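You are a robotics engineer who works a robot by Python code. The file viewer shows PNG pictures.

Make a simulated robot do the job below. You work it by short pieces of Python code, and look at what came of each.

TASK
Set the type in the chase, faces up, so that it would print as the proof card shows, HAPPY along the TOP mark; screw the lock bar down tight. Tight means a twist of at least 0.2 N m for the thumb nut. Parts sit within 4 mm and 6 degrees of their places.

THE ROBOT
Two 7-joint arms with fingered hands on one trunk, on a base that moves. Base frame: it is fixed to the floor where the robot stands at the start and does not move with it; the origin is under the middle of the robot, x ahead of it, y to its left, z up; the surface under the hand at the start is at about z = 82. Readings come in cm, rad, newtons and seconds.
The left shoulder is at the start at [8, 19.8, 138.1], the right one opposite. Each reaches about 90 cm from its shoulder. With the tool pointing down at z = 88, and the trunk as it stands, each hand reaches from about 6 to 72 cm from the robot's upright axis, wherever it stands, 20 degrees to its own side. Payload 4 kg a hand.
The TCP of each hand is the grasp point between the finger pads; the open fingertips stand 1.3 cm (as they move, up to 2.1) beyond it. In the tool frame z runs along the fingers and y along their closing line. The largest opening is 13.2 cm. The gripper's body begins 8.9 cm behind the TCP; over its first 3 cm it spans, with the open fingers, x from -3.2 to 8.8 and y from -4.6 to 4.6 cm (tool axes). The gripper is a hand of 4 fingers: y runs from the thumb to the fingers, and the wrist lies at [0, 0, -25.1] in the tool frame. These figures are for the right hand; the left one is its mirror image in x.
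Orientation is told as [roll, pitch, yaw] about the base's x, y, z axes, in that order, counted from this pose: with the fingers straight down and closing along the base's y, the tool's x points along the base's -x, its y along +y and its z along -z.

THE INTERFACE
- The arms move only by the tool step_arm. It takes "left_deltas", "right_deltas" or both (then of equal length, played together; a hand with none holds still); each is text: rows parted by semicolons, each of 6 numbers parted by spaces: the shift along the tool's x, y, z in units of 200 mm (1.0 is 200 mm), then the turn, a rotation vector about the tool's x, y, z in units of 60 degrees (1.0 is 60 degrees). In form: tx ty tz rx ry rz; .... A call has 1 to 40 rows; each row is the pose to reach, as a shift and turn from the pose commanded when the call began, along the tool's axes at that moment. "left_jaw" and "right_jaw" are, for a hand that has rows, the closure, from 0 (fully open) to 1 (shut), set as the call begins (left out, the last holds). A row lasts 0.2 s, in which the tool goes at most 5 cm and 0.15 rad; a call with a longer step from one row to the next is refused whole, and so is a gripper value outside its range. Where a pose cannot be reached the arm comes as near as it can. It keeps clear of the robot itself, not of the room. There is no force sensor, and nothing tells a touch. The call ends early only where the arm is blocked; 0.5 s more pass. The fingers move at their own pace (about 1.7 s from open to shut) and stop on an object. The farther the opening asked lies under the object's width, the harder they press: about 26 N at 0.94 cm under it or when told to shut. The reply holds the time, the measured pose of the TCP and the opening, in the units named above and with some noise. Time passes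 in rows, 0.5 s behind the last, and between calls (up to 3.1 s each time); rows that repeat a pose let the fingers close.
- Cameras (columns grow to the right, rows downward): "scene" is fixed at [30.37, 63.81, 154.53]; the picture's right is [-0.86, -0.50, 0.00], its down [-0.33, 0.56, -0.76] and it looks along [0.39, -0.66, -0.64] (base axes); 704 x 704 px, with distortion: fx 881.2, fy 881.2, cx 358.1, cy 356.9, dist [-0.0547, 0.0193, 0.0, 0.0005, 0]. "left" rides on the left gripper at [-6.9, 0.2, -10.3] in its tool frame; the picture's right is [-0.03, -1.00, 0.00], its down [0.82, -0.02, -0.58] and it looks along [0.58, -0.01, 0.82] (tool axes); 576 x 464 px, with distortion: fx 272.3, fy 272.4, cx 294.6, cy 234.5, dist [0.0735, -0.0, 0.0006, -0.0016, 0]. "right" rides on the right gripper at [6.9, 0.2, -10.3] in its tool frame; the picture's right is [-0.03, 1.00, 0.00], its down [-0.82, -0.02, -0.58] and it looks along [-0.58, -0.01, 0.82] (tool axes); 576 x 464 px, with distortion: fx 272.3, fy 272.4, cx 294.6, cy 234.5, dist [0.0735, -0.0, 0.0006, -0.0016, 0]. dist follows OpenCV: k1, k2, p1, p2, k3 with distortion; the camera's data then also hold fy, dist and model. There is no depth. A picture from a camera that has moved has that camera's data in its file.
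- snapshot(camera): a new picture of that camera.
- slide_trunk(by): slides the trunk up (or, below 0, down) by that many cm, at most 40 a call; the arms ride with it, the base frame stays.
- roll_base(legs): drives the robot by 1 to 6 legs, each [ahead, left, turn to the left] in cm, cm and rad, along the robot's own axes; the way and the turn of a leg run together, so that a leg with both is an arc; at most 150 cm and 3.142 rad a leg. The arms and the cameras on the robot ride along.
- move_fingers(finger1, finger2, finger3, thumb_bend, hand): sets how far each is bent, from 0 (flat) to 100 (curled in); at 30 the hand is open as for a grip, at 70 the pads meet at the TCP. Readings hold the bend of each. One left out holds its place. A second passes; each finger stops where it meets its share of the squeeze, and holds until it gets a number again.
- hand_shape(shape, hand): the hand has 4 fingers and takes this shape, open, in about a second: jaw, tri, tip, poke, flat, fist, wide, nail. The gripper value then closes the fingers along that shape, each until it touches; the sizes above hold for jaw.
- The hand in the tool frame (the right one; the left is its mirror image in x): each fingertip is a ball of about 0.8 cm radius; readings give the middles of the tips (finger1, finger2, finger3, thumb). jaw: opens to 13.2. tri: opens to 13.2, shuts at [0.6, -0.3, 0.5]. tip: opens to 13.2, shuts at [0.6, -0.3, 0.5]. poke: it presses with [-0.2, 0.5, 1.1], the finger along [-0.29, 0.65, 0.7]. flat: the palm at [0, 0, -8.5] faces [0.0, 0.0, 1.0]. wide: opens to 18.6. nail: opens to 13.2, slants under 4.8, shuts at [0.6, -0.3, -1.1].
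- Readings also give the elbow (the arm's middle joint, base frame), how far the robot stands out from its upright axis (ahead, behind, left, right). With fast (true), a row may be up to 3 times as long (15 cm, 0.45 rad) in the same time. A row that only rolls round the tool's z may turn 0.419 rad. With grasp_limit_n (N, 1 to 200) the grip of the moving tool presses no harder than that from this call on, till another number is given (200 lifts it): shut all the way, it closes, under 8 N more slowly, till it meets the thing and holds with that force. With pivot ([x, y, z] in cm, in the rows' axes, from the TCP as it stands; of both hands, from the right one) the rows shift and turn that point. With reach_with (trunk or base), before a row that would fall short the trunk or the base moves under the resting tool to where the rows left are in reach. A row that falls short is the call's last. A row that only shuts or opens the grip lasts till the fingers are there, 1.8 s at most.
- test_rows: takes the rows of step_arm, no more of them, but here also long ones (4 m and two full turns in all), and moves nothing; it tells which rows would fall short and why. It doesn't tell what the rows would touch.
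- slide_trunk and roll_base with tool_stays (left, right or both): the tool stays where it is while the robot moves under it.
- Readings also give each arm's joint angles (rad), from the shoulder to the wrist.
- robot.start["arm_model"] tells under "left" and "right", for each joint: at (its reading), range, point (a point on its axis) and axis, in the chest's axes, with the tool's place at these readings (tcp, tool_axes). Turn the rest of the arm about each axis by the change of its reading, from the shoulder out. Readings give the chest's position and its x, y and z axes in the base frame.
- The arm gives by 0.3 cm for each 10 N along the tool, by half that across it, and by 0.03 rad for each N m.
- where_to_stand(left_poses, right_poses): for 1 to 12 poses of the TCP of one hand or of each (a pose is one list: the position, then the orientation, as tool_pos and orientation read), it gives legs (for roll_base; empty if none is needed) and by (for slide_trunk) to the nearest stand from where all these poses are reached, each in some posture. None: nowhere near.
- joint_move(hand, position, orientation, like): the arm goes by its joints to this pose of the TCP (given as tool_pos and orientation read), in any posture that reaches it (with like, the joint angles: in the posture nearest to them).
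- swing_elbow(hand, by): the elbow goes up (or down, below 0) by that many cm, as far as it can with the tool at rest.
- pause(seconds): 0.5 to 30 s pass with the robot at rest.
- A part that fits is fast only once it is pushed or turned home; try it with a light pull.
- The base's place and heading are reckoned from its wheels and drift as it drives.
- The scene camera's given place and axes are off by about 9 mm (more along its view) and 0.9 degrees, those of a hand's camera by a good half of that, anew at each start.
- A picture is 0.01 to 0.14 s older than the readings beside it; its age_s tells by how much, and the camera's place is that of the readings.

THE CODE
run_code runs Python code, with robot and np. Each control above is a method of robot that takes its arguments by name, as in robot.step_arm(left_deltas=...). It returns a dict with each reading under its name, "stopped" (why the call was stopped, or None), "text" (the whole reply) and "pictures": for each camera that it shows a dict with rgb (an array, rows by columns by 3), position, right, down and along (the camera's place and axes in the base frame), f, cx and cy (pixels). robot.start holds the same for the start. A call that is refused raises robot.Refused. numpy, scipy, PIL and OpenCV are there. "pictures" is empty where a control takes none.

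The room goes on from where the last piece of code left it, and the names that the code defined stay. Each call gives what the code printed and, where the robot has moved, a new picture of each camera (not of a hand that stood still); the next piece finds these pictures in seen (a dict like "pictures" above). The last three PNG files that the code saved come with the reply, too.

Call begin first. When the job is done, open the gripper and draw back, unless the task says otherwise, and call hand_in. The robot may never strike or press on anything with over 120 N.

Request:
begin()

```text
The code runs in /workdir/runs/start0.
t: 0.0
left_tool_pos: [35.56, 15.43, 103.44]
left_orientation: [-0.002, -0.002, 0.001]
left_width: 13.2
left_shape: jaw
left_bend: [30.0, 30.0, 30.0, 30.0]
left_fingertips: [[-1.86, 7.35, 0.54], [1.83, 7.42, 0.51], [1.86, -7.42, 0.45], [-1.79, -7.4, 0.51]]
left_joint angles: [-0.155, -0.99, 1.653, 1.384, 1.899, 2.805, -2.658]
left_elbow: [6.9, 19.81, 117.67]
right_tool_pos: [35.13, -16.5, 103.45]
right_orientation: [-0.001, -0.002, 0.001]
right_width: 13.17
right_shape: jaw
right_bend: [30.0, 30.0, 30.0, 30.0]
right_fingertips: [[1.84, 7.42, 0.45], [-1.83, 7.4, 0.5], [-1.75, -7.42, 0.44], [1.87, -7.44, 0.51]]
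right_joint angles: [-0.12, -0.995, 1.621, 1.435, 1.847, 2.861, 0.396]
right_elbow: [6.6, -19.94, 117.13]
trunk travel left (down, up): [-79.0, 5.0]
robot x, y, heading: [0.12, -0.15, -0.003]
stands out: [45.1, 27.5, 28.0, 27.5]
chest position: [0.16, -0.03, 138.1]
chest axes: [[1.0, 0.0, -0.0008], [0.0, 1.0, 0.0], [0.0008, 0.0, 1.0]]
at 0 s; pictures: scene, right, left
```

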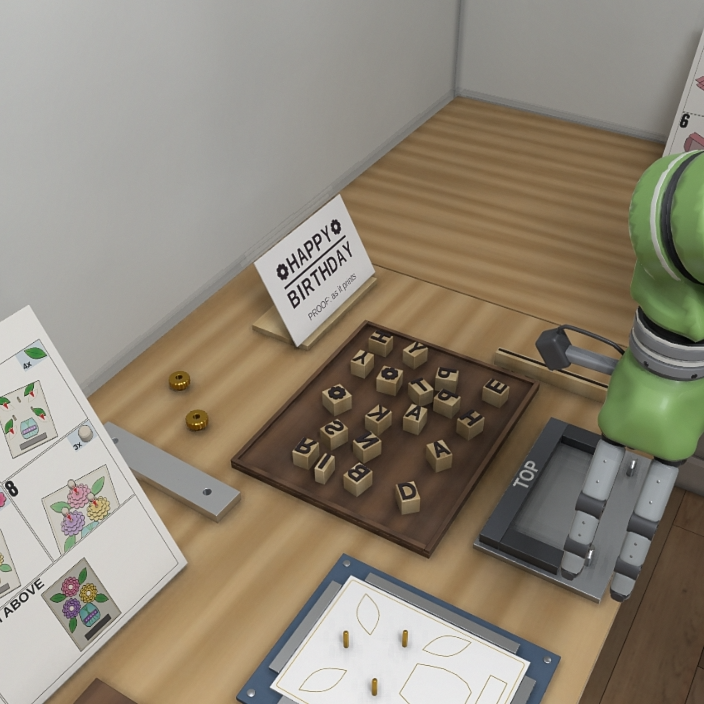

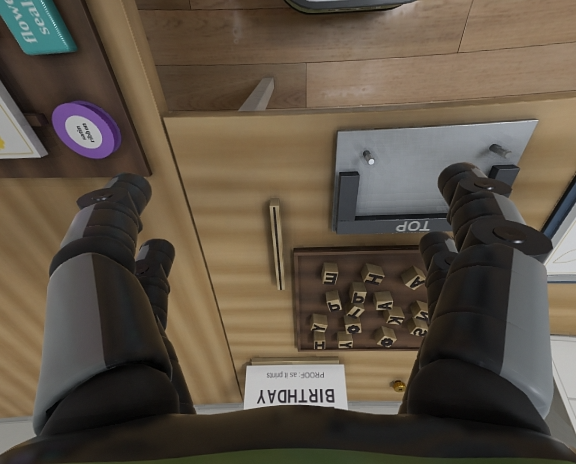

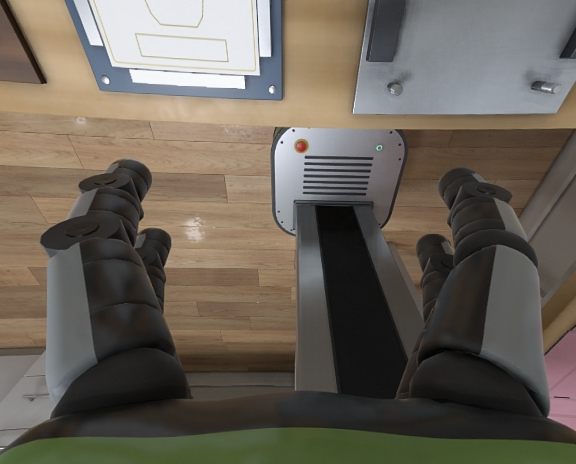

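```python
import cv2, json
from PIL import Image
s=robot.start
for k,v in s.items():
    if k not in('pictures',): print(k, ':', str(v)[:1500])
for c,p in s['pictures'].items():
    print(c,{k:(v if k!='rgb' else v.shape) for k,v in p.items()})
def crop(img,x0,y0,x1,y1,sc,name):
    im=cv2.resize(img[y0:y1,x0:x1],None,fx=sc,fy=sc,interpolation=cv2.INTER_CUBIC)
    Image.fromarray(im).save(name)
crop(s['pictures']['scene']['rgb'],220,300,560,570,3.5,'a.png')
crop(s['pictures']['scene']['rgb'],230,180,400,360,5,'b.png')
crop(s['pictures']['right']['rgb'],230,100,576,420,3.3,'c.png')
```

```text
stopped : None
text : t: 0.0
left_tool_pos: [35.56, 15.43, 103.44]
left_orientation: [-0.002, -0.002, 0.001]
left_width: 13.2
left_shape: jaw
left_bend: [30.0, 30.0, 30.0, 30.0]
left_fingertips: [[-1.86, 7.35, 0.54], [1.83, 7.42, 0.51], [1.86, -7.42, 0.45], [-1.79, -7.4, 0.51]]
left_joint angles: [-0.155, -0.99, 1.653, 1.384, 1.899, 2.805, -2.658]
left_elbow: [6.9, 19.81, 117.67]
right_tool_pos: [35.13, -16.5, 103.45]
right_orientation: [-0.001, -0.002, 0.001]
right_width: 13.17
right_shape: jaw
right_bend: [30.0, 30.0, 30.0, 30.0]
right_fingertips: [[1.84, 7.42, 0.45], [-1.83, 7.4, 0.5], [-1.75, -7.42, 0.44], [1.87, -7.44, 0.51]]
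right_joint angles: [-0.12, -0.995, 1.621, 1.435, 1.847, 2.861, 0.396]
right_elbow: [6.6, -19.94, 117.13]
trunk travel left (down, up): [-79.0, 5.0]
robot x, y, heading: [0.12, -0.15, -0.003]
stands out: [45.1, 27.5, 28.0, 27.5]
chest position: [0.16, -0.03, 138.1]
chest axes: [[1.0, 0.0, -0.0008], [0.0, 1.0, 0.0], [0.0008, 0.0, 1.0]]
t : 0.0
left_tool_pos : [35.56, 15.43, 103.44]
left_orientation : [-0.002, -0.002, 0.001]
left_width : 13.2
left_shape : jaw
left_bend : [30.0, 30.0, 30.0, 30.0]
left_fingertips : [[-1.86, 7.35, 0.54], [1.83, 7.42, 0.51], [1.86, -7.42, 0.45], [-1.79, -7.4, 0.51]]
left_joint angles : [-0.155, -0.99, 1.653, 1.384, 1.899, 2.805, -2.658]
left_elbow : [6.9, 19.81, 117.67]
right_tool_pos : [35.13, -16.5, 103.45]
right_orientation : [-0.001, -0.002, 0.001]
right_width : 13.17
right_shape : jaw
right_bend : [30.0, 30.0, 30.0, 30.0]
right_fingertips : [[1.84, 7.42, 0.45], [-1.83, 7.4, 0.5], [-1.75, -7.42, 0.44], [1.87, -7.44, 0.51]]
right_joint angles : [-0.12, -0.995, 1.621, 1.435, 1.847, 2.861, 0.396]
right_elbow : [6.6, -19.94, 117.13]
trunk travel left (down, up) : [-79.0, 5.0]
robot x, y, heading : [0.12, -0.15, -0.003]
stands out : [45.1, 27.5, 28.0, 27.5]
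chest position : [0.16, -0.03, 138.1]
chest axes : [[1.0, 0.0, -0.0008], [0.0, 1.0, 0.0], [0.0008, 0.0, 1.0]]
arm_model : {'left': {'at': [-0.15586, -0.9903, 1.65248, 1.38405, 1.89874, 2.80457, -2.65779], 'range': [[-1.8675, 1.8675], [-1.15192, 2.16421], [-0.45379, 1.65806], [0.03491, 2.56563], [-2.86234, 2.86234], [-2.86234, 2.86234], [-3.00197, 3.00197]], 'point': [[7.89, 19.76, 10.02], [7.89, 19.76, 0.02], [-5.97, 21.94, -9.2], [7.04, 19.89, -20.22], [17.25, 18.29, -18.95], [35.46, 15.43, -9.44], [35.47, 15.42, -16.44]], 'axis': [[-0.0008, 0.0, 1.0], [-0.1552, -0.9879, -0.0001], [-0.1552, -0.9879, -0.0001], [-0.1552, -0.9879, -0.0001], [-0.878, 0.138, -0.4584], [-0.7671, 0.4028, 0.4994], [-0.001, 0.0002, 1.0]], 'slides': [False, False, False, False, False, False, False], 'tcp': [35.49, 15.42, -34.57], 'tool_axes': [[-1.0, -0.0002, -0.001], [-0.0002, 1.0, -0.0002], [0.001, -0.0002, -1.0]]}, 'right': {'at': [-0.12008, -0.99571, 1.62124, 1.43518, 1.84708, 2.86007, 0.39654], 'range': [[-1.8675, 1.8675], [-1.15192, 2.16421], [-0.45379, 1.65806], [0.03491, 2.56563], [-2.86234, 2.86234], [-2.86234, 2.86234], [-3.00197, 3.00197]], 'point': [[7.89, -19.75, 10.03], [7.89, -19.75, 0.02], [-6.09, -21.44, -9.13], [6.58, -19.91, -20.62], [16.82, -18.68, -19.2], [34.99, -16.48, -9.42], [35.0, -16.48, -16.42]], 'axis': [[0.0008, 0.0, -1.0], [0.1198, -0.9928, 0.0001], [0.1198, -0.9928, 0.0001], [0.1198, -0.9928, 0.0001], [0.8756, 0.1057, 0.4713], [0.7995, 0.3343, -0.4991], [0.0013, 0.0002, -1.0]], 'slides': [False, False, False, False, False, False, False], 'tcp': [35.02, -16.48, -34.55], 'tool_axes': [[-1.0,
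scene {'position': array([ 30.37,  63.81, 154.53]), 'right': array([-0.8635, -0.5044,  0.    ]), 'down': array([-0.3251,  0.5566, -0.7645]), 'along': array([ 0.3856, -0.6601, -0.6446]), 'f': 881.2, 'cx': 358.1, 'cy': 356.9, 'fy': 881.2, 'dist': array([-0.0547,  0.0193,  0.    ,  0.0005,  0.    ]), 'model': 'radial', 'age_s': 0.115, 'rgb': (704, 704, 3)}
right {'position': array([ 28.31, -16.3 , 113.71]), 'right': array([2.490e-02, 9.997e-01, 9.000e-04]), 'down': array([ 0.816 , -0.0209,  0.5778]), 'along': array([ 0.5776, -0.0137, -0.8163]), 'f': 272.3, 'cx': 294.6, 'cy': 234.5, 'fy': 272.4, 'dist': array([ 0.0735, -0.    ,  0.0006, -0.0016,  0.    ]), 'model': 'radial', 'age_s': 0.112, 'rgb': (464, 576, 3)}
left {'position': array([ 42.57,  15.61, 113.68]), 'right': array([ 0.0257, -0.9997,  0.0014]), 'down': array([-0.8156, -0.0201,  0.5783]), 'along': array([-0.5781, -0.0159, -0.8158]), 'f': 272.3, 'cx': 294.6, 'cy': 234.5, 'fy': 272.4, 'dist': array([ 0.0735, -0.    ,  0.0006, -0.0016,  0.    ]), 'model': 'radial', 'age_s': 0.121, 'rgb': (464, 576, 3)}
at 0 s; pictures: a.png, b.png, c.png
```

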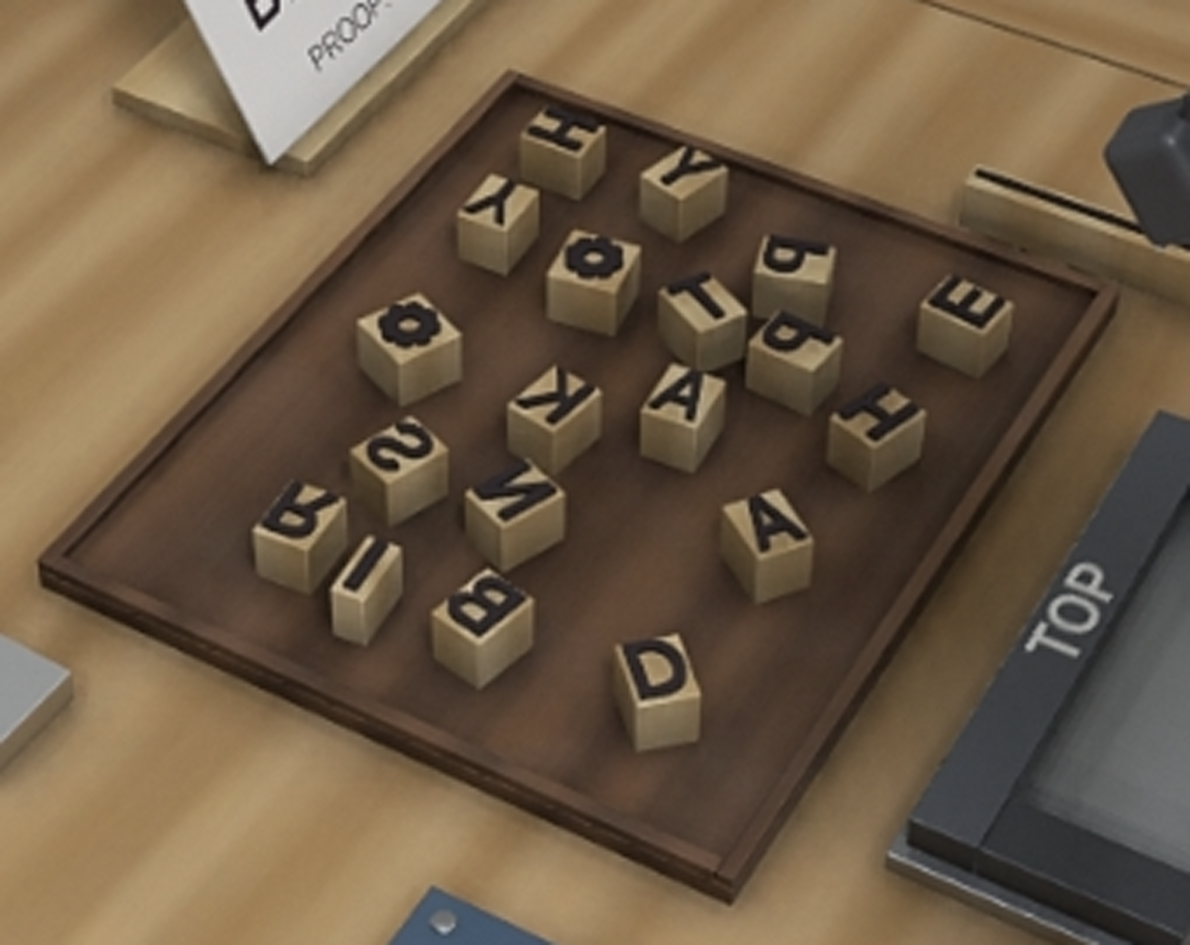

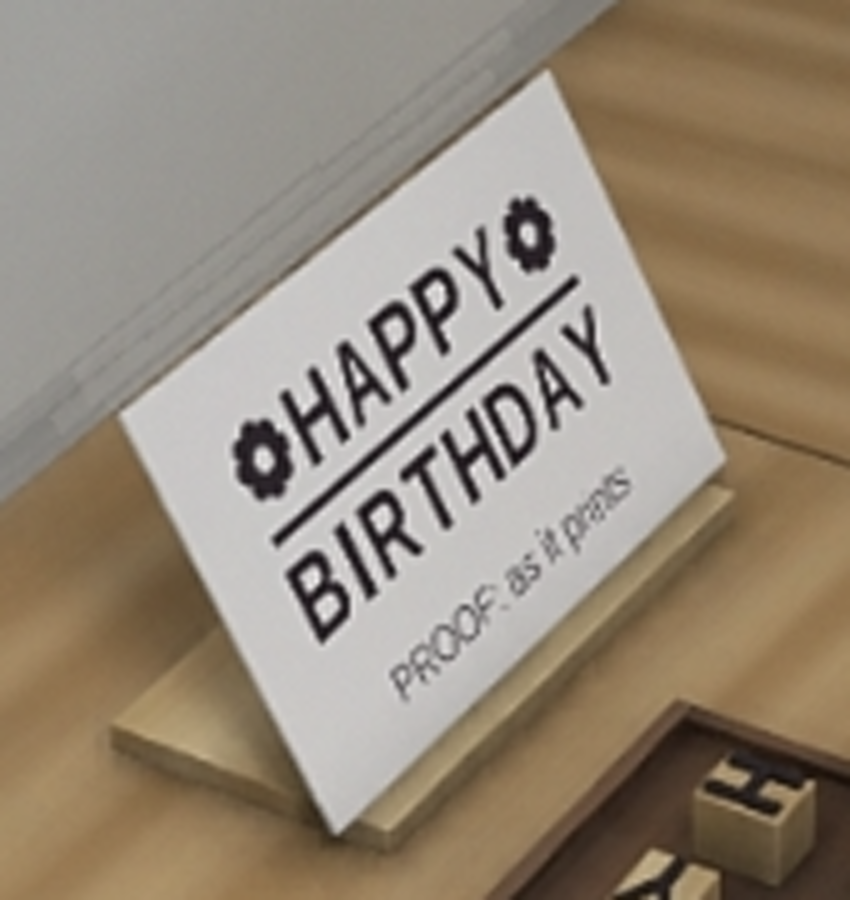

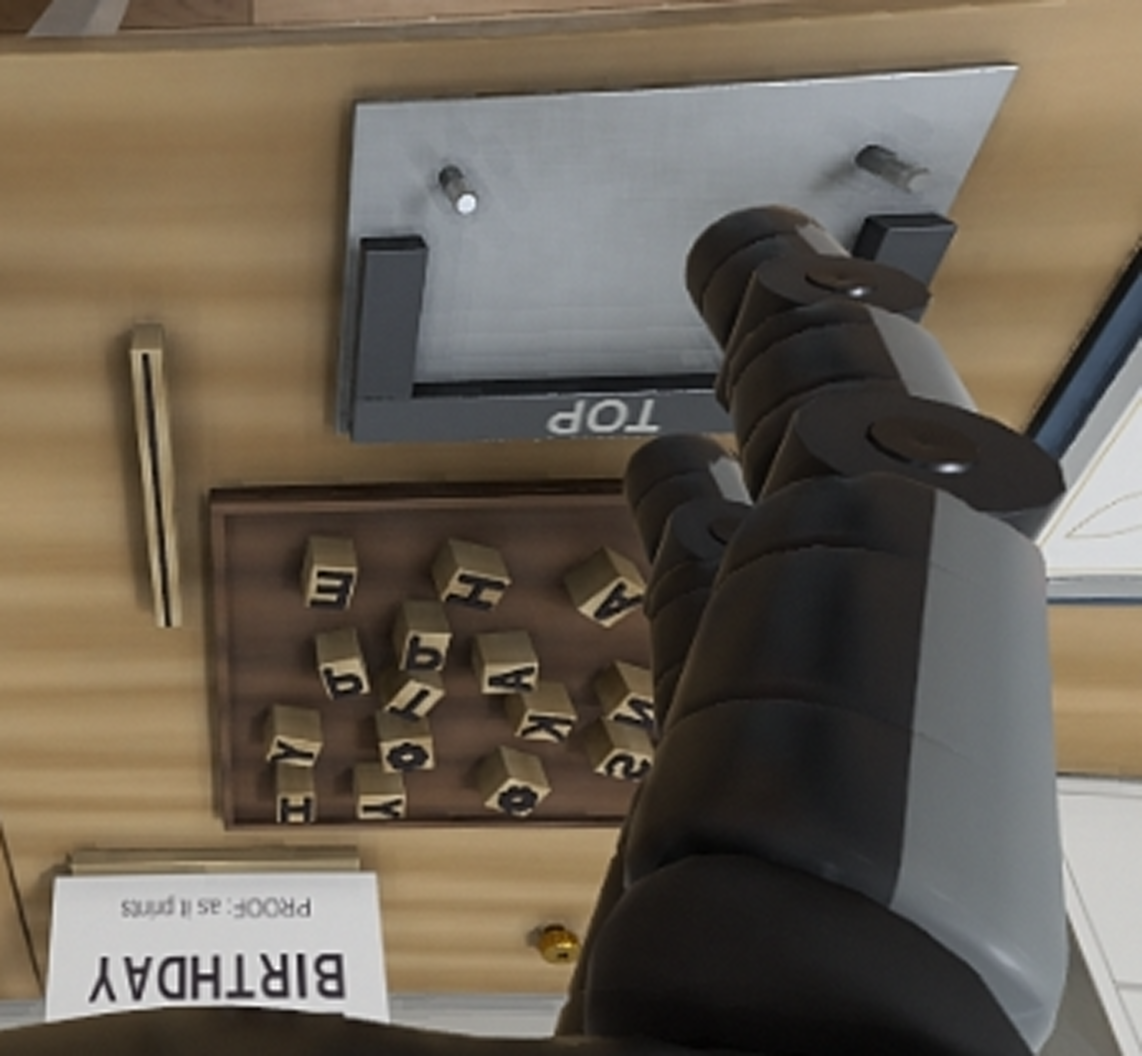

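```python
lib = r'''
import numpy as np, cv2, pickle, os
from PIL import Image
from scipy.spatial.transform import Rotation as Rot
R0=np.diag([-1.,1.,-1.])
def rpy2R(o): return Rot.from_euler('xyz',o).as_matrix()@R0
def R2rpy(R): return Rot.from_matrix(R@R0.T).as_euler('xyz')
def camK(p): return np.array([[p['f'],0,p['cx']],[0,p.get('fy',p['f']),p['cy']],[0,0,1.]])
def camR(p):
    M=np.array([p['right'],p['down'],p['along']]).T
    u,_,vt=np.linalg.svd(M); return u@vt
def ray(p,uv):
    uv=np.array(uv,float).reshape(-1,1,2)
    n=cv2.undistortPointsIter(uv,camK(p),np.array(p['dist'],float),None,None,(3,50,1e-9)).reshape(-1,2)
    d=np.c_[n,np.ones(len(n))]@camR(p).T
    return d/np.linalg.norm(d,axis=1,keepdims=True)
def back(p,uv,z):
    d=ray(p,uv); o=np.array(p['position'],float)
    t=(np.asarray(z,float)-o[2])/d[:,2]
    return o+d*t[:,None]
def proj(p,X):
    X=np.array(X,float).reshape(-1,3)
    c=(X-np.array(p['position']))@camR(p)
    x=c[:,0]/c[:,2]; y=c[:,1]/c[:,2]; r2=x*x+y*y
    k1,k2,p1,p2,k3=p['dist']
    f=1+k1*r2+k2*r2**2+k3*r2**3
    xd=x*f+2*p1*x*y+p2*(r2+2*x*x); yd=y*f+p1*(r2+2*y*y)+2*p2*x*y
    return np.c_[p['f']*xd+p['cx'],p.get('fy',p['f'])*yd+p['cy']]
def tri(obs):
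    A=np.zeros((3,3));b=np.zeros(3)
    for p,uv in obs:
        d=ray(p,uv)[0];M=np.eye(3)-np.outer(d,d);A+=M;b+=M@np.array(p['position'])
    return np.linalg.solve(A,b)
def crop(img,x0,y0,x1,y1,sc,name=None):
    im=cv2.resize(img[y0:y1,x0:x1],None,fx=sc,fy=sc,interpolation=cv2.INTER_CUBIC)
    if name: Image.fromarray(im).save(name)
    return im
def ortho(p,z,x0,x1,y0,y1,ppc=40,grid=1,name=None):
    # top view: up = +x, left = +y
    H=int(round((x1-x0)*ppc));W=int(round((y1-y0)*ppc))
    xs=x1-(np.arange(H)+.5)/ppc; ys=y1-(np.arange(W)+.5)/ppc
    X,Y=np.meshgrid(xs,ys,indexing='ij')
    P=np.c_[X.ravel(),Y.ravel(),np.full(X.size,z)]
    uv=proj(p,P).astype(np.float32)
    dep=(P-np.array(p['position']))@camR(p)[:,2]
    uv[dep<0.1]=-100
    im=cv2.remap(p['rgb'],uv[:,0].reshape(H,W),uv[:,1].reshape(H,W),cv2.INTER_CUBIC)
    if grid:
        im=im.copy()
        for x in np.arange(np.ceil(x0),x1+1e-6,grid):
            r=int(round((x1-x)*ppc-.5)); cv2.line(im,(0,r),(10,r),(255,255,0),1); cv2.putText(im,'%g'%x,(12,r+4),0,.38,(255,255,0),1)
            for y in np.arange(np.ceil(y0),y1+1e-6,grid):
                c=int(round((y1-y)*ppc-.5)); cv2.circle(im,(c,r),1,(0,255,255),-1)
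        for y in np.arange(np.ceil(y0),y1+1e-6,grid):
            c=int(round((y1-y)*ppc-.5)); cv2.line(im,(c,0),(c,10),(255,255,0),1); cv2.putText(im,'%g'%y,(c-8,22),0,.38,(255,255,0),1)
    if name: Image.fromarray(im).save(name)
    return im
'''
open('lib.py','w').write(lib); exec(lib)
np.set_printoptions(precision=3,suppress=True,linewidth=160)
sc=s['pictures']['scene']
ortho(sc,82,30,85,-30,35,ppc=18,grid=5,name='a.png')
ortho(s['pictures']['right'],82,30,85,-30,35,ppc=18,grid=5,name='b.png')
print(s['arm_model'])
```

```text
{'left': {'at': [-0.15586, -0.9903, 1.65248, 1.38405, 1.89874, 2.80457, -2.65779], 'range': [[-1.8675, 1.8675], [-1.15192, 2.16421], [-0.45379, 1.65806], [0.03491, 2.56563], [-2.86234, 2.86234], [-2.86234, 2.86234], [-3.00197, 3.00197]], 'point': [[7.89, 19.76, 10.02], [7.89, 19.76, 0.02], [-5.97, 21.94, -9.2], [7.04, 19.89, -20.22], [17.25, 18.29, -18.95], [35.46, 15.43, -9.44], [35.47, 15.42, -16.44]], 'axis': [[-0.0008, 0.0, 1.0], [-0.1552, -0.9879, -0.0001], [-0.1552, -0.9879, -0.0001], [-0.1552, -0.9879, -0.0001], [-0.878, 0.138, -0.4584], [-0.7671, 0.4028, 0.4994], [-0.001, 0.0002, 1.0]], 'slides': [False, False, False, False, False, False, False], 'tcp': [35.49, 15.42, -34.57], 'tool_axes': [[-1.0, -0.0002, -0.001], [-0.0002, 1.0, -0.0002], [0.001, -0.0002, -1.0]]}, 'right': {'at': [-0.12008, -0.99571, 1.62124, 1.43518, 1.84708, 2.86007, 0.39654], 'range': [[-1.8675, 1.8675], [-1.15192, 2.16421], [-0.45379, 1.65806], [0.03491, 2.56563], [-2.86234, 2.86234], [-2.86234, 2.86234], [-3.00197, 3.00197]], 'point': [[7.89, -19.75, 10.03], [7.89, -19.75, 0.02], [-6.09, -21.44, -9.13], [6.58, -19.91, -20.62], [16.82, -18.68, -19.2], [34.99, -16.48, -9.42], [35.0, -16.48, -16.42]], 'axis': [[0.0008, 0.0, -1.0], [0.1198, -0.9928, 0.0001], [0.1198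, -0.9928, 0.0001], [0.1198, -0.9928, 0.0001], [0.8756, 0.1057, 0.4713], [0.7995, 0.3343, -0.4991], [0.0013, 0.0002, -1.0]], 'slides': [False, False, False, False, False, False, False], 'tcp': [35.02, -16.48, -34.55], 'tool_axes': [[-1.0, 0.0002, -0.0013], [0.0002, 1.0, 0.0002], [0.0013, 0.0002, -1.0]]}}
at 0 s; pictures: a.png, b.png
```

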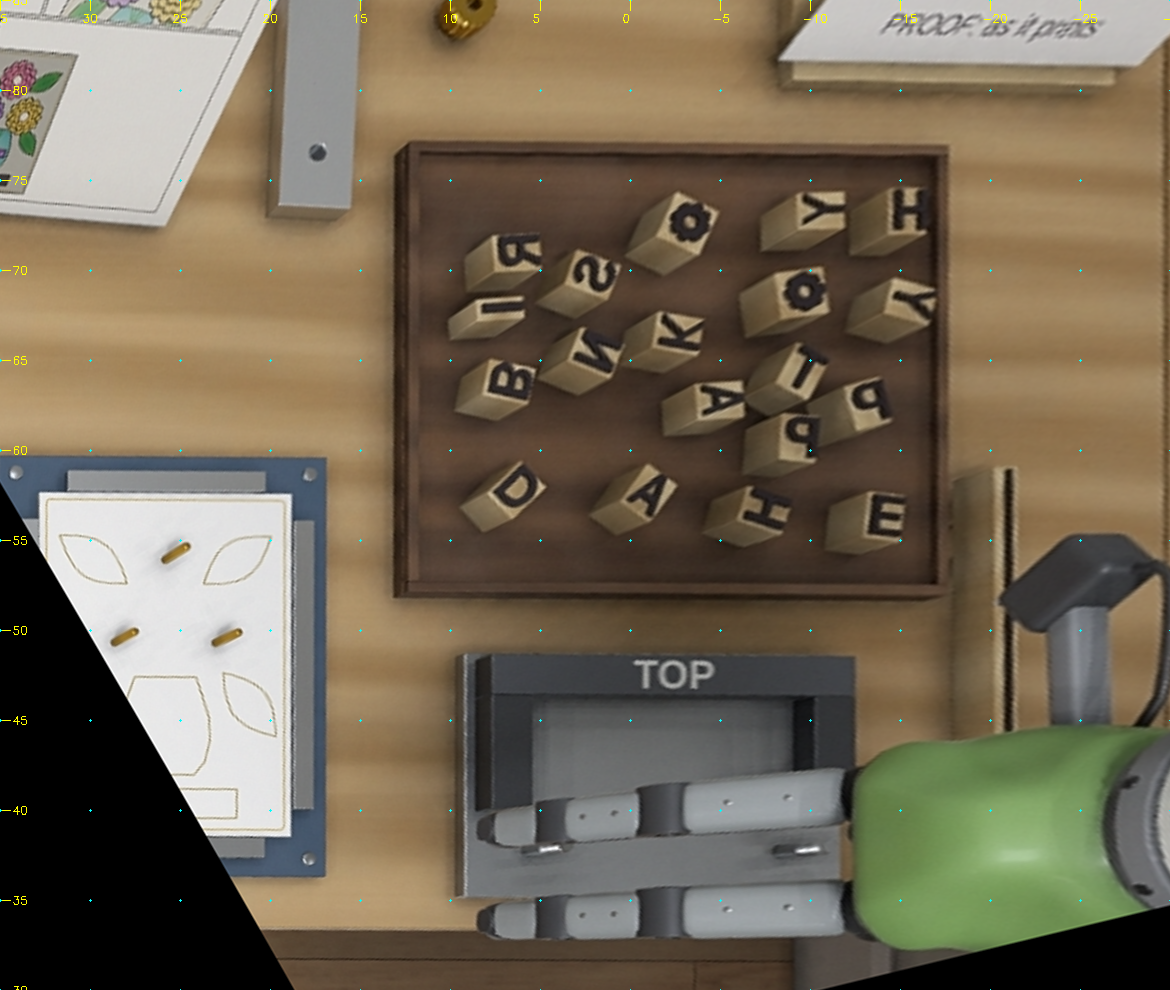

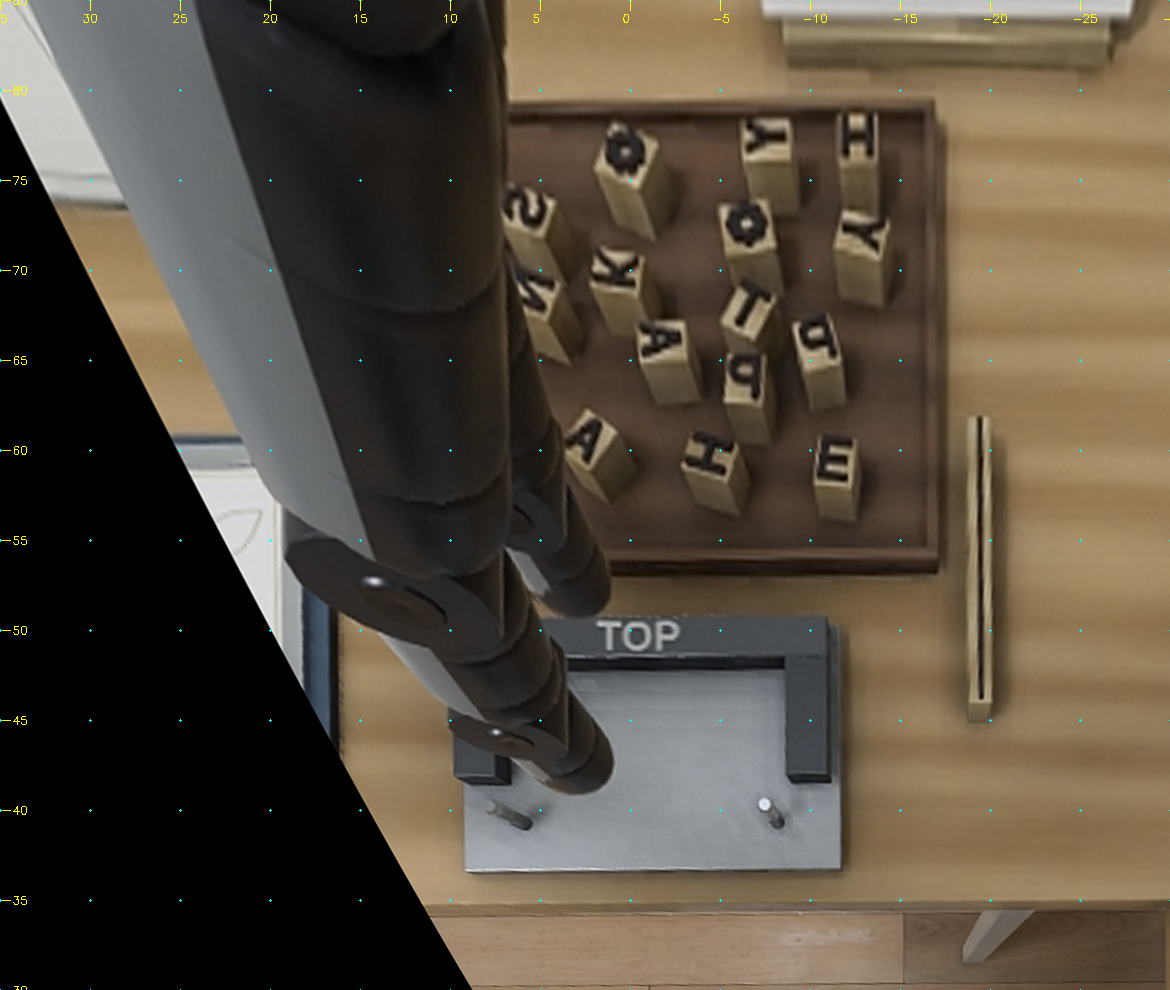

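```python
lib2 = r'''
CMD={}
LAST={}
PICS=[]
def sync(h,r=None):
    r=r or LAST['r']
    CMD[h]=(np.array(r[h+'_tool_pos'],float),rpy2R(r[h+'_orientation']))
def rowsfor(h,poses):
    p0,Rc=CMD[h]; out=[]
    for p,R in poses:
        d=Rc.T@(np.array(p)-p0)/20.; w=Rot.from_matrix(Rc.T@R).as_rotvec()/(np.pi/3)
        out.append(' '.join('%.6f'%v for v in np.r_[d,w]))
    return '; '.join(out)
def interp(a,b,step=3.,rstep=0.12,n=None):
    (p0,Ra),(p1,Rb)=a,b
    p0=np.array(p0,float);p1=np.array(p1,float)
    w=Rot.from_matrix(Ra.T@Rb).as_rotvec()
    n=n or int(max(1,np.ceil(np.linalg.norm(p1-p0)/step-1e-6),np.ceil(np.linalg.norm(w)/rstep-1e-6)))
    return [(p0+(p1-p0)*k/n,Ra@Rot.from_rotvec(w*k/n).as_matrix()) for k in range(1,n+1)]
def err(h,r=None):
    r=r or LAST['r']; p,R=CMD[h]
    return np.array(r[h+'_tool_pos'])-p, Rot.from_matrix(rpy2R(r[h+'_orientation'])@R.T).as_rotvec()
class Stop(Exception): pass
def play(h,poses,jaw=None,lim=None,verbose=False,**kw):
    for i in range(0,len(poses),40):
        ch=poses[i:i+40]
        a={h+'_deltas':rowsfor(h,ch)}
        if jaw is not None and i==0: a[h+'_jaw']=float(jaw)
        if lim is not None: a['grasp_limit_n']=lim
        r=robot.step_arm(**a,**kw); LAST['r']=r
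        CMD[h]=(np.array(ch[-1][0],float),ch[-1][1])
        e,w=err(h)
        if r['stopped'] or np.linalg.norm(e)>1.0 or np.linalg.norm(w)>0.06:
            print('STOP',r['stopped'],e,w); print(r['text']); 
            if r['stopped']: sync(h)
            raise Stop()
    if verbose: st(h)
    return r
def go(h,p=None,o=None,R=None,step=3.,rstep=0.12,hold=0,**kw):
    p=CMD[h][0] if p is None else np.array(p,float)
    if R is None: R=CMD[h][1] if o is None else rpy2R(o)
    ps=interp(CMD[h],(p,R),step,rstep)
    return play(h,ps+[ps[-1]]*hold,**kw)
def mv(h,d,**kw): return go(h,CMD[h][0]+np.array(d,float),**kw)
def st(h,r=None):
    r=r or LAST['r']; e,w=err(h,r)
    print(h,'t',r['t'],'pos',r[h+'_tool_pos'],'ori',r[h+'_orientation'],'w',r[h+'_width'],'err',np.round(e,2),np.round(w,3),'q',r[h+'_joint angles'])
def test(h,poses):
    return robot.test_rows(**{h+'_deltas':rowsfor(h,poses)})
def snap(c,tag=''):
    r=robot.snapshot(camera=c); p=dict(r['pictures'][c]); p['cam']=c; p['tag']=tag
    if c!='scene':
        p['cmd']=CMD[c]
        rr=r if c+'_tool_pos' in r else LAST['r']
        p['meas']=(np.array(rr[c+'_tool_pos']),rpy2R(rr[c+'_orientation']))
        p['tips']=np.array(rr[c+'_fingertips'])
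    p['id']=len(PICS); PICS.append(p); return p
def save(p,name,sc=2):
    Image.fromarray(cv2.resize(p['rgb'],None,fx=sc,fy=sc,interpolation=cv2.INTER_CUBIC)).save(name)
'''
open('lib2.py','w').write(lib2); exec(lib2)
LAST['r']=s; sync('left'); sync('right')
r=robot.snapshot(camera='right'); print(r.keys()); print(r['text'])
for o in ([0,0,0],[0,0,1.57],[0,0,-1.57]):
  for p in ([45,-2,100],[65,-2,100],[73,-12,86],[73,8,86],[45,5,85]):
    t=test('right',[(np.array(p,float),rpy2R(o))]); print(o,p,t['text'][:400])
```

```text
dict_keys(['stopped', 'text', 'taken', 'pictures'])
taken
[0, 0, 0] [45, -2, 100] every row is in reach
right fingertips at the last pose, as now bent (base frame): [[43.2, 5.4, 99.6], [46.8, 5.4, 99.6], [46.8, -9.4, 99.5], [43.2, -9.4, 99.5]]
[0, 0, 0] [65, -2, 100] every row is in reach
right fingertips at the last pose, as now bent (base frame): [[63.2, 5.4, 99.5], [66.8, 5.4, 99.5], [66.8, -9.4, 99.5], [63.2, -9.4, 99.5]]
[0, 0, 0] [73, -12, 86] right hand would fall short: row 1 (row 1: the arm is stretched; short by 6.2 cm and 0.0 rad; no clear posture reaches the last pose from here; it does with the base 10.0 cm ahead and 0.0 to the left and the trunk moved by -15.0; with reach_with the robot looks for a place from which the rows are in reach)
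right fingertips at the last pose, as now bent (base frame): [[71.2, -4.6, 85.5], [74.8, -4.
[0, 0, 0] [73, 8, 86] right hand would fall short: row 1 (row 1: the arm is stretched; short by 11.1 cm and 0.0 rad; no clear posture reaches the last pose from here; it does with the base 20.0 cm ahead and 0.0 to the left; with reach_with the robot looks for a place from which the rows are in reach)
right fingertips at the last pose, as now bent (base frame): [[71.2, 15.4, 85.5], [74.8, 15.4, 85.5], [74.8, 0.6, 85.5],
[0, 0, 0] [45, 5, 85] every row is in reach
right fingertips at the last pose, as now bent (base frame): [[43.2, 12.4, 84.6], [46.8, 12.4, 84.6], [46.8, -2.4, 84.5], [43.2, -2.4, 84.5]]
[0, 0, 1.57] [45, -2, 100] every row is in reach
right fingertips at the last pose, as now bent (base frame): [[37.6, -3.8, 99.6], [37.6, -0.2, 99.6], [52.4, -0.2, 99.5], [52.4, -3.8, 99.5]]
[0, 0, 1.57] [65, -2, 100] every row is in reach
right fingertips at the last pose, as now bent (base frame): [[57.6, -3.8, 99.5], [57.6, -0.2, 99.5], [72.4, -0.2, 99.5], [72.4, -3.8, 99.5]]
[0, 0, 1.57] [73, -12, 86] right hand would fall short: row 1 (row 1: the arm is stretched; short by 6.2 cm and 0.227 rad; no clear posture reaches the last pose from here; it does with the base 10.0 cm ahead and 0.0 to the left and the trunk moved by -15.0; with reach_with the robot looks for a place from which the rows are in reach)
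right fingertips at the last pose, as now bent (base frame): [[65.5, -13.8, 85.5], [65.6, 
[0, 0, 1.57] [73, 8, 86] right hand would fall short: row 1 (row 1: the arm is stretched; short by 11.2 cm and 0.349 rad; no clear posture reaches the last pose from here; it does with the base 20.0 cm ahead and 0.0 to the left; with reach_with the robot looks for a place from which the rows are in reach)
right fingertips at the last pose, as now bent (base frame): [[65.6, 6.2, 85.5], [65.6, 9.8, 85.5], [80.4, 9.8, 85.5],
[0, 0, 1.57] [45, 5, 85] every row is in reach
right fingertips at the last pose, as now bent (base frame): [[37.6, 3.2, 84.6], [37.6, 6.8, 84.6], [52.4, 6.8, 84.5], [52.4, 3.2, 84.5]]
[0, 0, -1.57] [45, -2, 100] every row is in reach
right fingertips at the last pose, as now bent (base frame): [[52.4, -0.2, 99.5], [52.4, -3.8, 99.5], [37.6, -3.8, 99.6], [37.6, -0.2, 99.6]]
[0, 0, -1.57] [65, -2, 100] every row is in reach
right fingertips at the last pose, as now bent (base frame): [[72.4, -0.2, 99.5], [72.4, -3.8, 99.5], [57.6, -3.8, 99.5], [57.6, -0.2, 99.5]]
[0, 0, -1.57] [73, -12, 86] right hand would fall short: row 1 (row 1: the arm is stretched; short by 6.2 cm and 0.227 rad; no clear posture reaches the last pose from here; it does with the base 10.0 cm ahead and 0.0 to the left and the trunk moved by -15.0; with reach_with the robot looks for a place from which the rows are in reach)
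right fingertips at the last pose, as now bent (base frame): [[80.3, -10.2, 85.5], [80.3, 
[0, 0, -1.57] [73, 8, 86] right hand would fall short: row 1 (row 1: the arm is stretched; short by 11.2 cm and 0.349 rad; no clear posture reaches the last pose from here; it does with the base 20.0 cm ahead and 0.0 to the left; with reach_with the robot looks for a place from which the rows are in reach)
right fingertips at the last pose, as now bent (base frame): [[80.4, 9.8, 85.5], [80.4, 6.2, 85.5], [65.6, 6.2, 85.5],
[0, 0, -1.57] [45, 5, 85] every row is in reach
right fingertips at the last pose, as now bent (base frame): [[52.4, 6.8, 84.5], [52.4, 3.2, 84.5], [37.6, 3.2, 84.6], [37.6, 6.8, 84.6]]
at 0 s; pictures: scene
```

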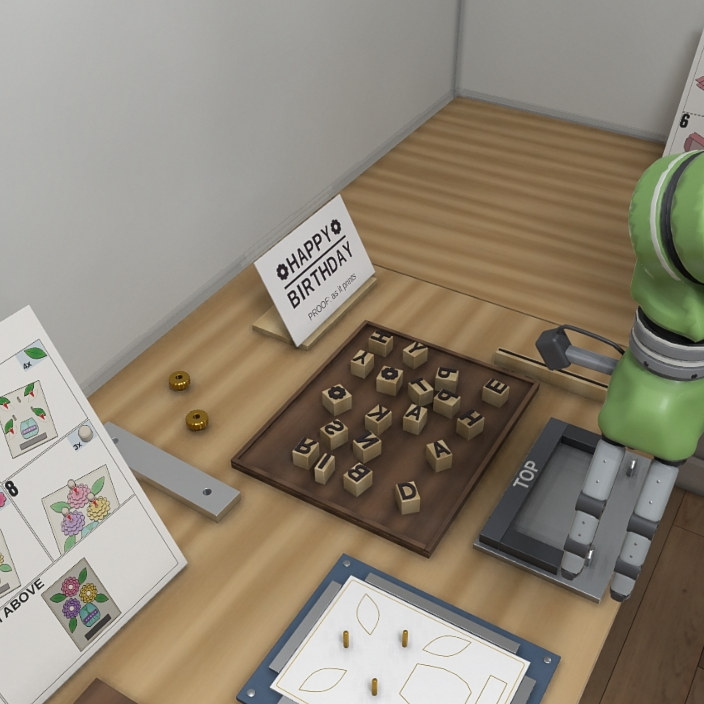

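```python
print(back(sc,[[179,378],[197,418],[207,492],[115,440]],83))
P=[[73,-12,85],[73,8,85],[56,8,85],[56,-12,85],[52,-19,85],[39,-8,85],[39,6,85],[39,-8,97],[39,6,97],[73,8,97]]
print(robot.where_to_stand(right_poses=[p+[0,0,1.57] for p in P])['text'])
P2=[[83,18,84],[85,9,84],[93,6,84],[39,-8,85],[39,6,85]]
print(robot.where_to_stand(right_poses=[p+[0,0,1.57] for p in P2])['text'])
print(robot.where_to_stand(left_poses=[p+[0,0,1.57] for p in P2])['text'])
for sh in ([10,15,0],[14,15,0],[12,18,-5]):
    print(sh)
    for p in P+P2[:3]:
        t=test('right',[(np.array(p,float)-np.array(sh),rpy2R([0,0,0.0]))]); print('  ',p,t['text'].split('\n')[0][:130])
```

```text
[[90.118  5.116 83.   ]
 [83.807  9.576 83.   ]
 [75.807 18.033 83.   ]
 [89.646 17.17  83.   ]]
legs: [[30.0, 37.5, 0.0]]
by: 0.0
legs: [[30.0, 37.5, 0.0]]
by: -10.0
legs: [[30.0, 7.5, 0.0], [0.0, 0.0, -0.524]]
by: -10.0
[10, 15, 0]
   [73, -12, 85] every row is in reach
   [73, 8, 85] every row is in reach
   [56, 8, 85] every row is in reach
   [56, -12, 85] every row is in reach
   [52, -19, 85] right hand would fall short: row 1 (row 1: the arm would meet the robot's body; short by 15.7 cm and 0.0 rad; another posture of t
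   [39, -8, 85] right hand would fall short: row 1 (row 1: the arm would meet the robot's body; short by 2.6 cm and 0.0 rad; another posture of th
   [39, 6, 85] every row is in reach
   [39, -8, 97] right hand would fall short: row 1 (row 1: the arm would meet the robot's body; short by 1.6 cm and 0.0 rad; no clear posture reac
   [39, 6, 97] every row is in reach
   [73, 8, 97] every row is in reach
   [83, 18, 84] right hand would fall short: row 1 (row 1: the arm is stretched; short by 10.2 cm and 0.0 rad; no clear posture reaches the last p
   [85, 9, 84] right hand would fall short: row 1 (row 1: the arm is stretched; short by 9.6 cm and 0.0 rad; no clear posture reaches the last po
   [93, 6, 84] right hand would fall short: row 1 (row 1: the arm is stretched; short by 16.5 cm and 0.0 rad; no clear posture reaches the last p
[14, 15, 0]
   [73, -12, 85] every row is in reach
   [73, 8, 85] every row is in reach
   [56, 8, 85] every row is in reach
   [56, -12, 85] every row is in reach
   [52, -19, 85] right hand would fall short: row 1 (row 1: the arm would meet the robot's body; short by 15.8 cm and 0.0 rad; another posture of t
   [39, -8, 85] right hand would fall short: row 1 (row 1: the arm would meet the robot's body; short by 4.2 cm and 0.0 rad; no clear posture reac
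   [39, 6, 85] every row is in reach
   [39, -8, 97] right hand would fall short: row 1 (row 1: the arm would meet the robot's body; short by 2.8 cm and 0.0 rad; no clear posture reac
   [39, 6, 97] every row is in reach
   [73, 8, 97] every row is in reach
   [83, 18, 84] right hand would fall short: row 1 (row 1: the arm is stretched; short by 6.7 cm and 0.0 rad; no clear posture reaches the last po
   [85, 9, 84] right hand would fall short: row 1 (row 1: the arm is stretched; short by 6.0 cm and 0.0 rad; the last pose is in reach with the t
   [93, 6, 84] right hand would fall short: row 1 (row 1: the arm is stretched; short by 12.8 cm and 0.0 rad; no clear posture reaches the last p
[12, 18, -5]
   [73, -12, 85] every row is in reach
   [73, 8, 85] every row is in reach
   [56, 8, 85] every row is in reach
   [56, -12, 85] every row is in reach
   [52, -19, 85] right hand would fall short: row 1 (row 1: the arm would meet the robot's body; short by 17.0 cm and 0.0 rad; another posture of t
   [39, -8, 85] right hand would fall short: row 1 (row 1: the arm would meet the robot's body; short by 7.4 cm and 0.0 rad; another posture of th
   [39, 6, 85] every row is in reach
   [39, -8, 97] right hand would fall short: row 1 (row 1: the arm would meet the robot's body; short by 5.4 cm and 0.0 rad; no clear posture reac
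   [39, 6, 97] every row is in reach
   [73, 8, 97] every row is in reach
   [83, 18, 84] right hand would fall short: row 1 (row 1: the arm is stretched; short by 5.6 cm and 0.0 rad; no clear posture reaches the last po
   [85, 9, 84] right hand would fall short: row 1 (row 1: the arm is stretched; short by 5.5 cm and 0.0 rad; no clear posture reaches the last po
   [93, 6, 84] right hand would fall short: row 1 (row 1: the arm is stretched; short by 12.6 cm and 0.0 rad; no clear posture reaches the last p
at 0 s; pictures: scene
```

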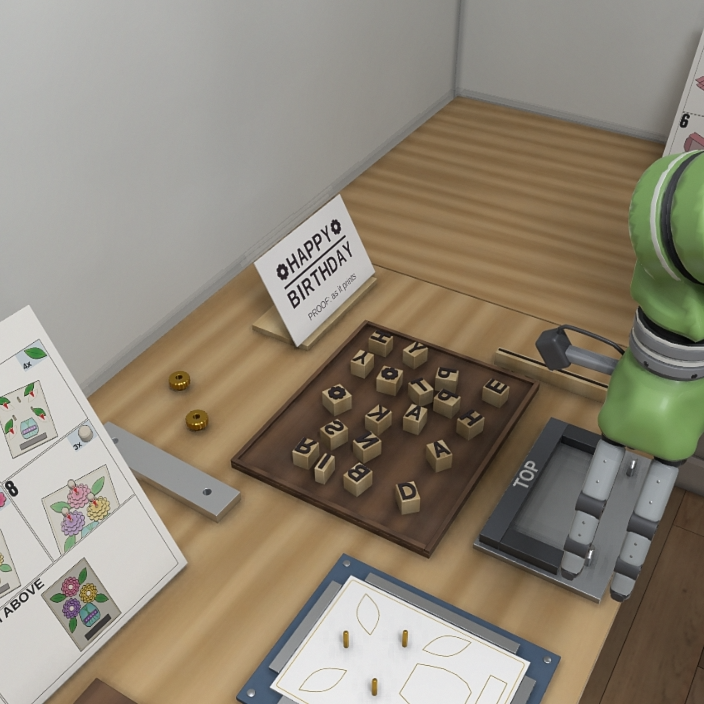

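```python
P=[[73,-13,85],[72,7,85],[57,7,85],[52,-19,85],[52,-19,95],[39,-8,85],[39,6,85],[39,-8,95],[39,6,95],[45,-8,85],[45,-8,100]]
for sh in ([10,4,0],[10,7,0],[12,4,0],[12,2,-4]):
    print(sh)
    for p in P:
        t=test('right',[(np.array(p,float)-np.array(sh),rpy2R([0,0,0.0]))]); x=t['text'].split('\n')[0]
        if 'every' not in x: print('  ',p,x[36:250])
```

```text
[10, 4, 0]
   [72, 7, 85] row 1: the arm is stretched; short by 0.3 cm and 0.0 rad; the last pose is in reach with the trunk moved by -15.0 cm; with reach_with the robot looks for a place from which the rows are in reach)
[10, 7, 0]
[12, 4, 0]
[12, 2, -4]
at 0 s; pictures: scene
```

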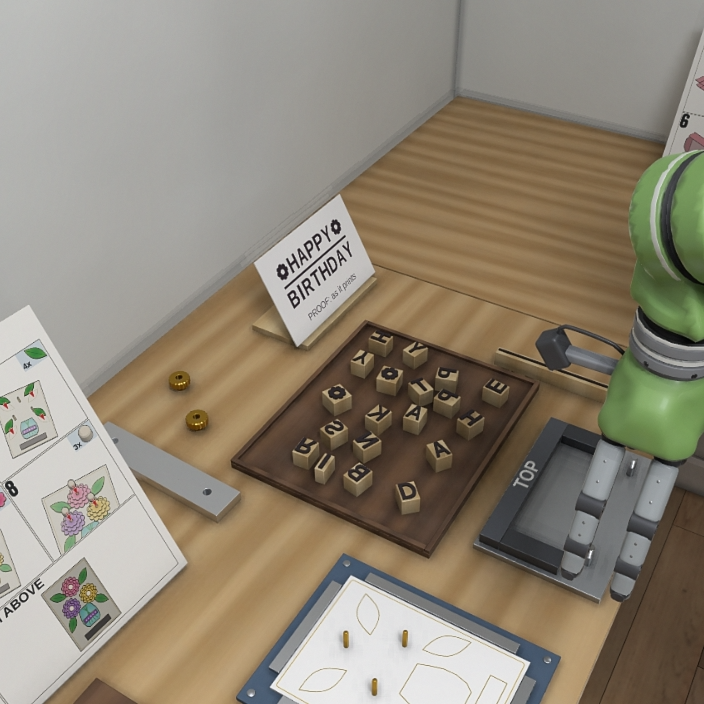

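```python
r=robot.roll_base(legs=[[0,6,0],[12,0,0]]); LAST['r']=r; print(r['text'])
ps={'left':[], 'right':[]}
for i in range(4):
    r=robot.pause(seconds=0.5); LAST['r']=r
    for h in ps: ps[h].append(r[h+'_tool_pos']+r[h+'_orientation'])
for h in ps:
    a=np.array(ps[h]); print(h,a.mean(0),a.std(0)); CMD[h]=(a.mean(0)[:3],rpy2R(a.mean(0)[3:]))
```

```text
t: 2.5
left_tool_pos: [47.9, 21.17, 103.38]
left_orientation: [-0.001, 0.002, -0.002]
left_width: 13.2
left_shape: jaw
left_bend: [30.0, 30.0, 30.0, 30.0]
left_fingertips: [[-1.86, 7.35, 0.54], [1.83, 7.42, 0.51], [1.86, -7.42, 0.45], [-1.79, -7.4, 0.51]]
left_joint angles: [-0.155, -0.99, 1.655, 1.381, 1.899, 2.805, -2.658]
left_elbow: [19.15, 25.54, 118.22]
right_tool_pos: [47.45, -10.69, 103.38]
right_orientation: [-0.002, 0.003, 0.0]
right_width: 13.17
right_shape: jaw
right_bend: [30.0, 30.0, 30.0, 30.0]
right_fingertips: [[1.84, 7.42, 0.45], [-1.83, 7.4, 0.5], [-1.75, -7.42, 0.44], [1.87, -7.44, 0.51]]
right_joint angles: [-0.119, -0.995, 1.625, 1.431, 1.847, 2.861, 0.394]
right_elbow: [18.94, -14.0, 117.59]
trunk travel left (down, up): [-79.0, 5.0]
robot x, y, heading: [12.27, 5.83, -0.0]
stands out: [45.3, 27.5, 28.0, 27.5]
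chest position: [12.31, 5.67, 138.13]
chest axes: [[1.0, -0.0001, -0.0025], [0.0001, 1.0, 0.0], [0.0025, 0.0, 1.0]]
left [ 47.663  21.178 103.53   -0.001   0.     -0.002] [0.036 0.011 0.007 0.    0.    0.   ]
right [ 47.208 -10.535 103.52   -0.001   0.001   0.001] [0.018 0.009 0.007 0.    0.001 0.   ]
at 5 s; pictures: scene, right, left
```

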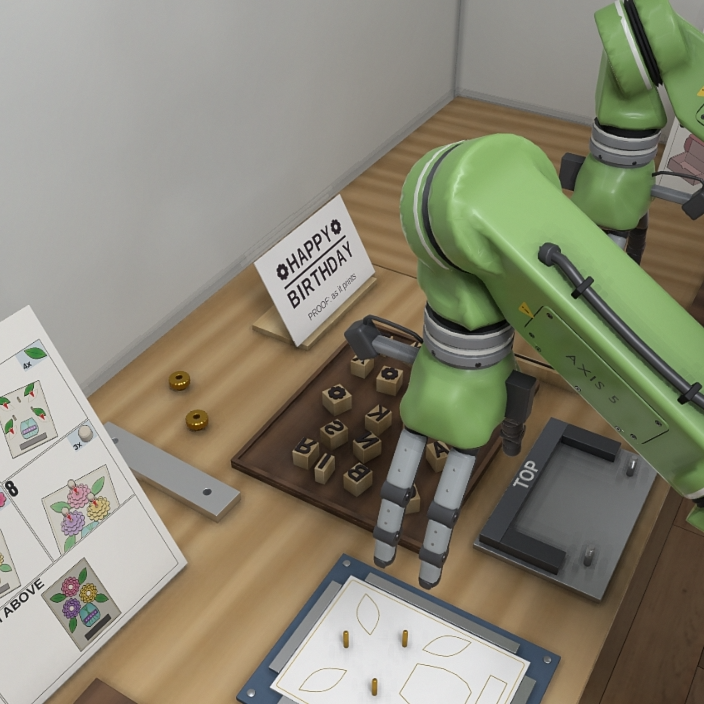

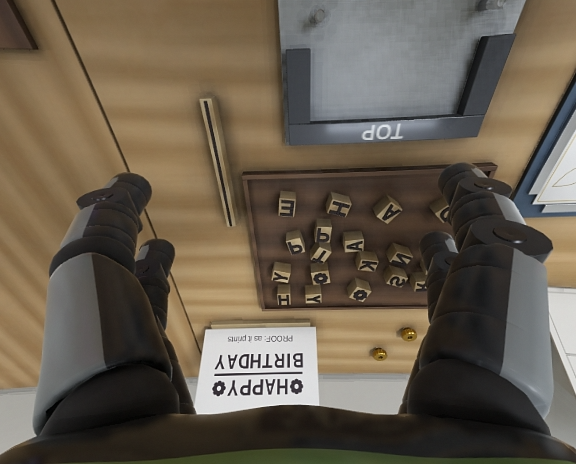

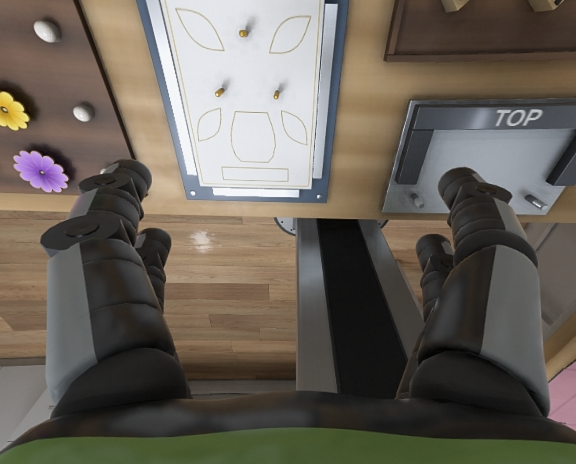

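```python
for p in ([40,45,100],[35,50,100],[25,55,100],[20,60,100],[45,55,100],[40,65,100],[55,45,100],[25,70,100]):
    t=test('left',[(np.array(p,float),rpy2R([0,0,0.0]))]); x=t['text'].split('\n')[0]; print(p,x[:300])
print(test('left',[(np.array([40,65,100.]),rpy2R([0,0,0.0]))]).keys())
```

```text
[40, 45, 100] left hand would fall short: row 1 (row 1: the arm would meet the robot's body; short by 18.0 cm and 0.0 rad; no clear posture reaches the last pose from here; it does with the base 10.0 cm ahead and 0.0 to the left; it does with the tool turned by [0.192, -0.192, 0.0] rad about the base axes; with r
[35, 50, 100] left hand would fall short: row 1 (row 1: the arm would meet the robot's body; short by 24.3 cm and 0.0 rad; another posture of the arm reaches the last pose; with reach_with the robot looks for a place from which the rows are in reach)
[25, 55, 100] left hand would fall short: row 1 (row 1: the arm would meet the robot's body; short by 32.9 cm and 0.0 rad; another posture of the arm reaches the last pose; with reach_with the robot looks for a place from which the rows are in reach)
[20, 60, 100] left hand would fall short: row 1 (row 1: the arm would meet the robot's body; short by 39.7 cm and 0.0 rad; another posture of the arm reaches the last pose; with reach_with the robot looks for a place from which the rows are in reach)
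[45, 55, 100] left hand would fall short: row 1 (row 1: the arm would meet the robot's body; short by 27.0 cm and 0.0 rad; another posture of the arm reaches the last pose; with reach_with the robot looks for a place from which the rows are in reach)
[40, 65, 100] left hand would fall short: row 1 (row 1: the arm would meet the robot's body; short by 37.5 cm and 0.0 rad; another posture of the arm reaches the last pose; with reach_with the robot looks for a place from which the rows are in reach)
[55, 45, 100] left hand would fall short: row 1 (row 1: the arm would meet the robot's body; short by 17.2 cm and 0.0 rad; another posture of the arm reaches the last pose; with reach_with the robot looks for a place from which the rows are in reach)
[25, 70, 100] left hand would fall short: row 1 (row 1: the arm would meet the robot's body; short by 46.6 cm and 0.0 rad; another posture of the arm reaches the last pose; with reach_with the robot looks for a place from which the rows are in reach)
dict_keys(['stopped', 'text', 'left hand would fall short', 'left fingertips at the last pose, as now bent (base frame)', 'pictures'])
at 5 s; pictures: scene
```

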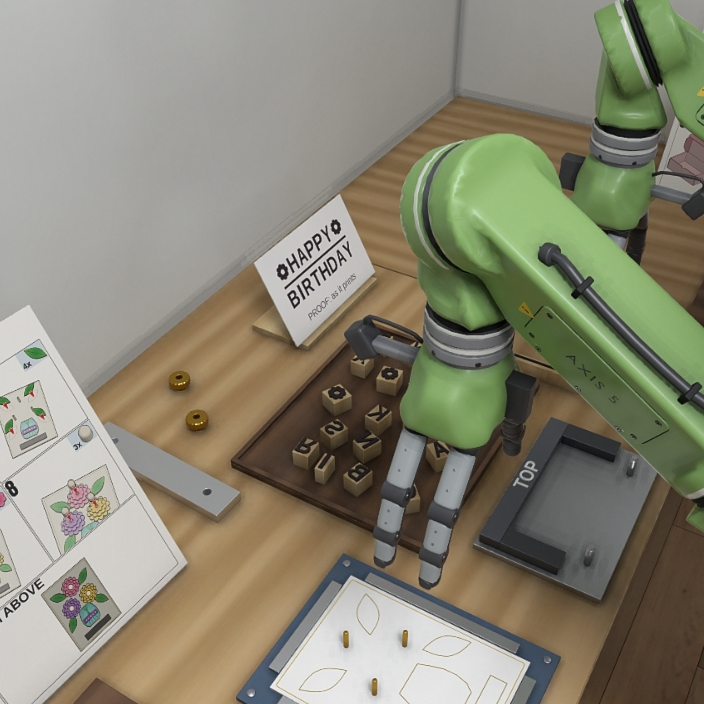

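```python
sh=np.array([20.,25.6,0])
for rad,z in ((42,103),(46,103),(42,98)):
    ps=[]
    for a in (-5,10,25,40,55,70,85):
        ar=np.radians(a); ps.append((np.array([sh[0]+rad*np.cos(ar),sh[1]+rad*np.sin(ar),z]),rpy2R([0,0,ar])))
    print(rad,z,test('left',ps)['text'].split('\n')[0][:300])
```

```text
42 103 every row is in reach
46 103 every row is in reach
42 98 every row is in reach
at 5 s; pictures: scene
```

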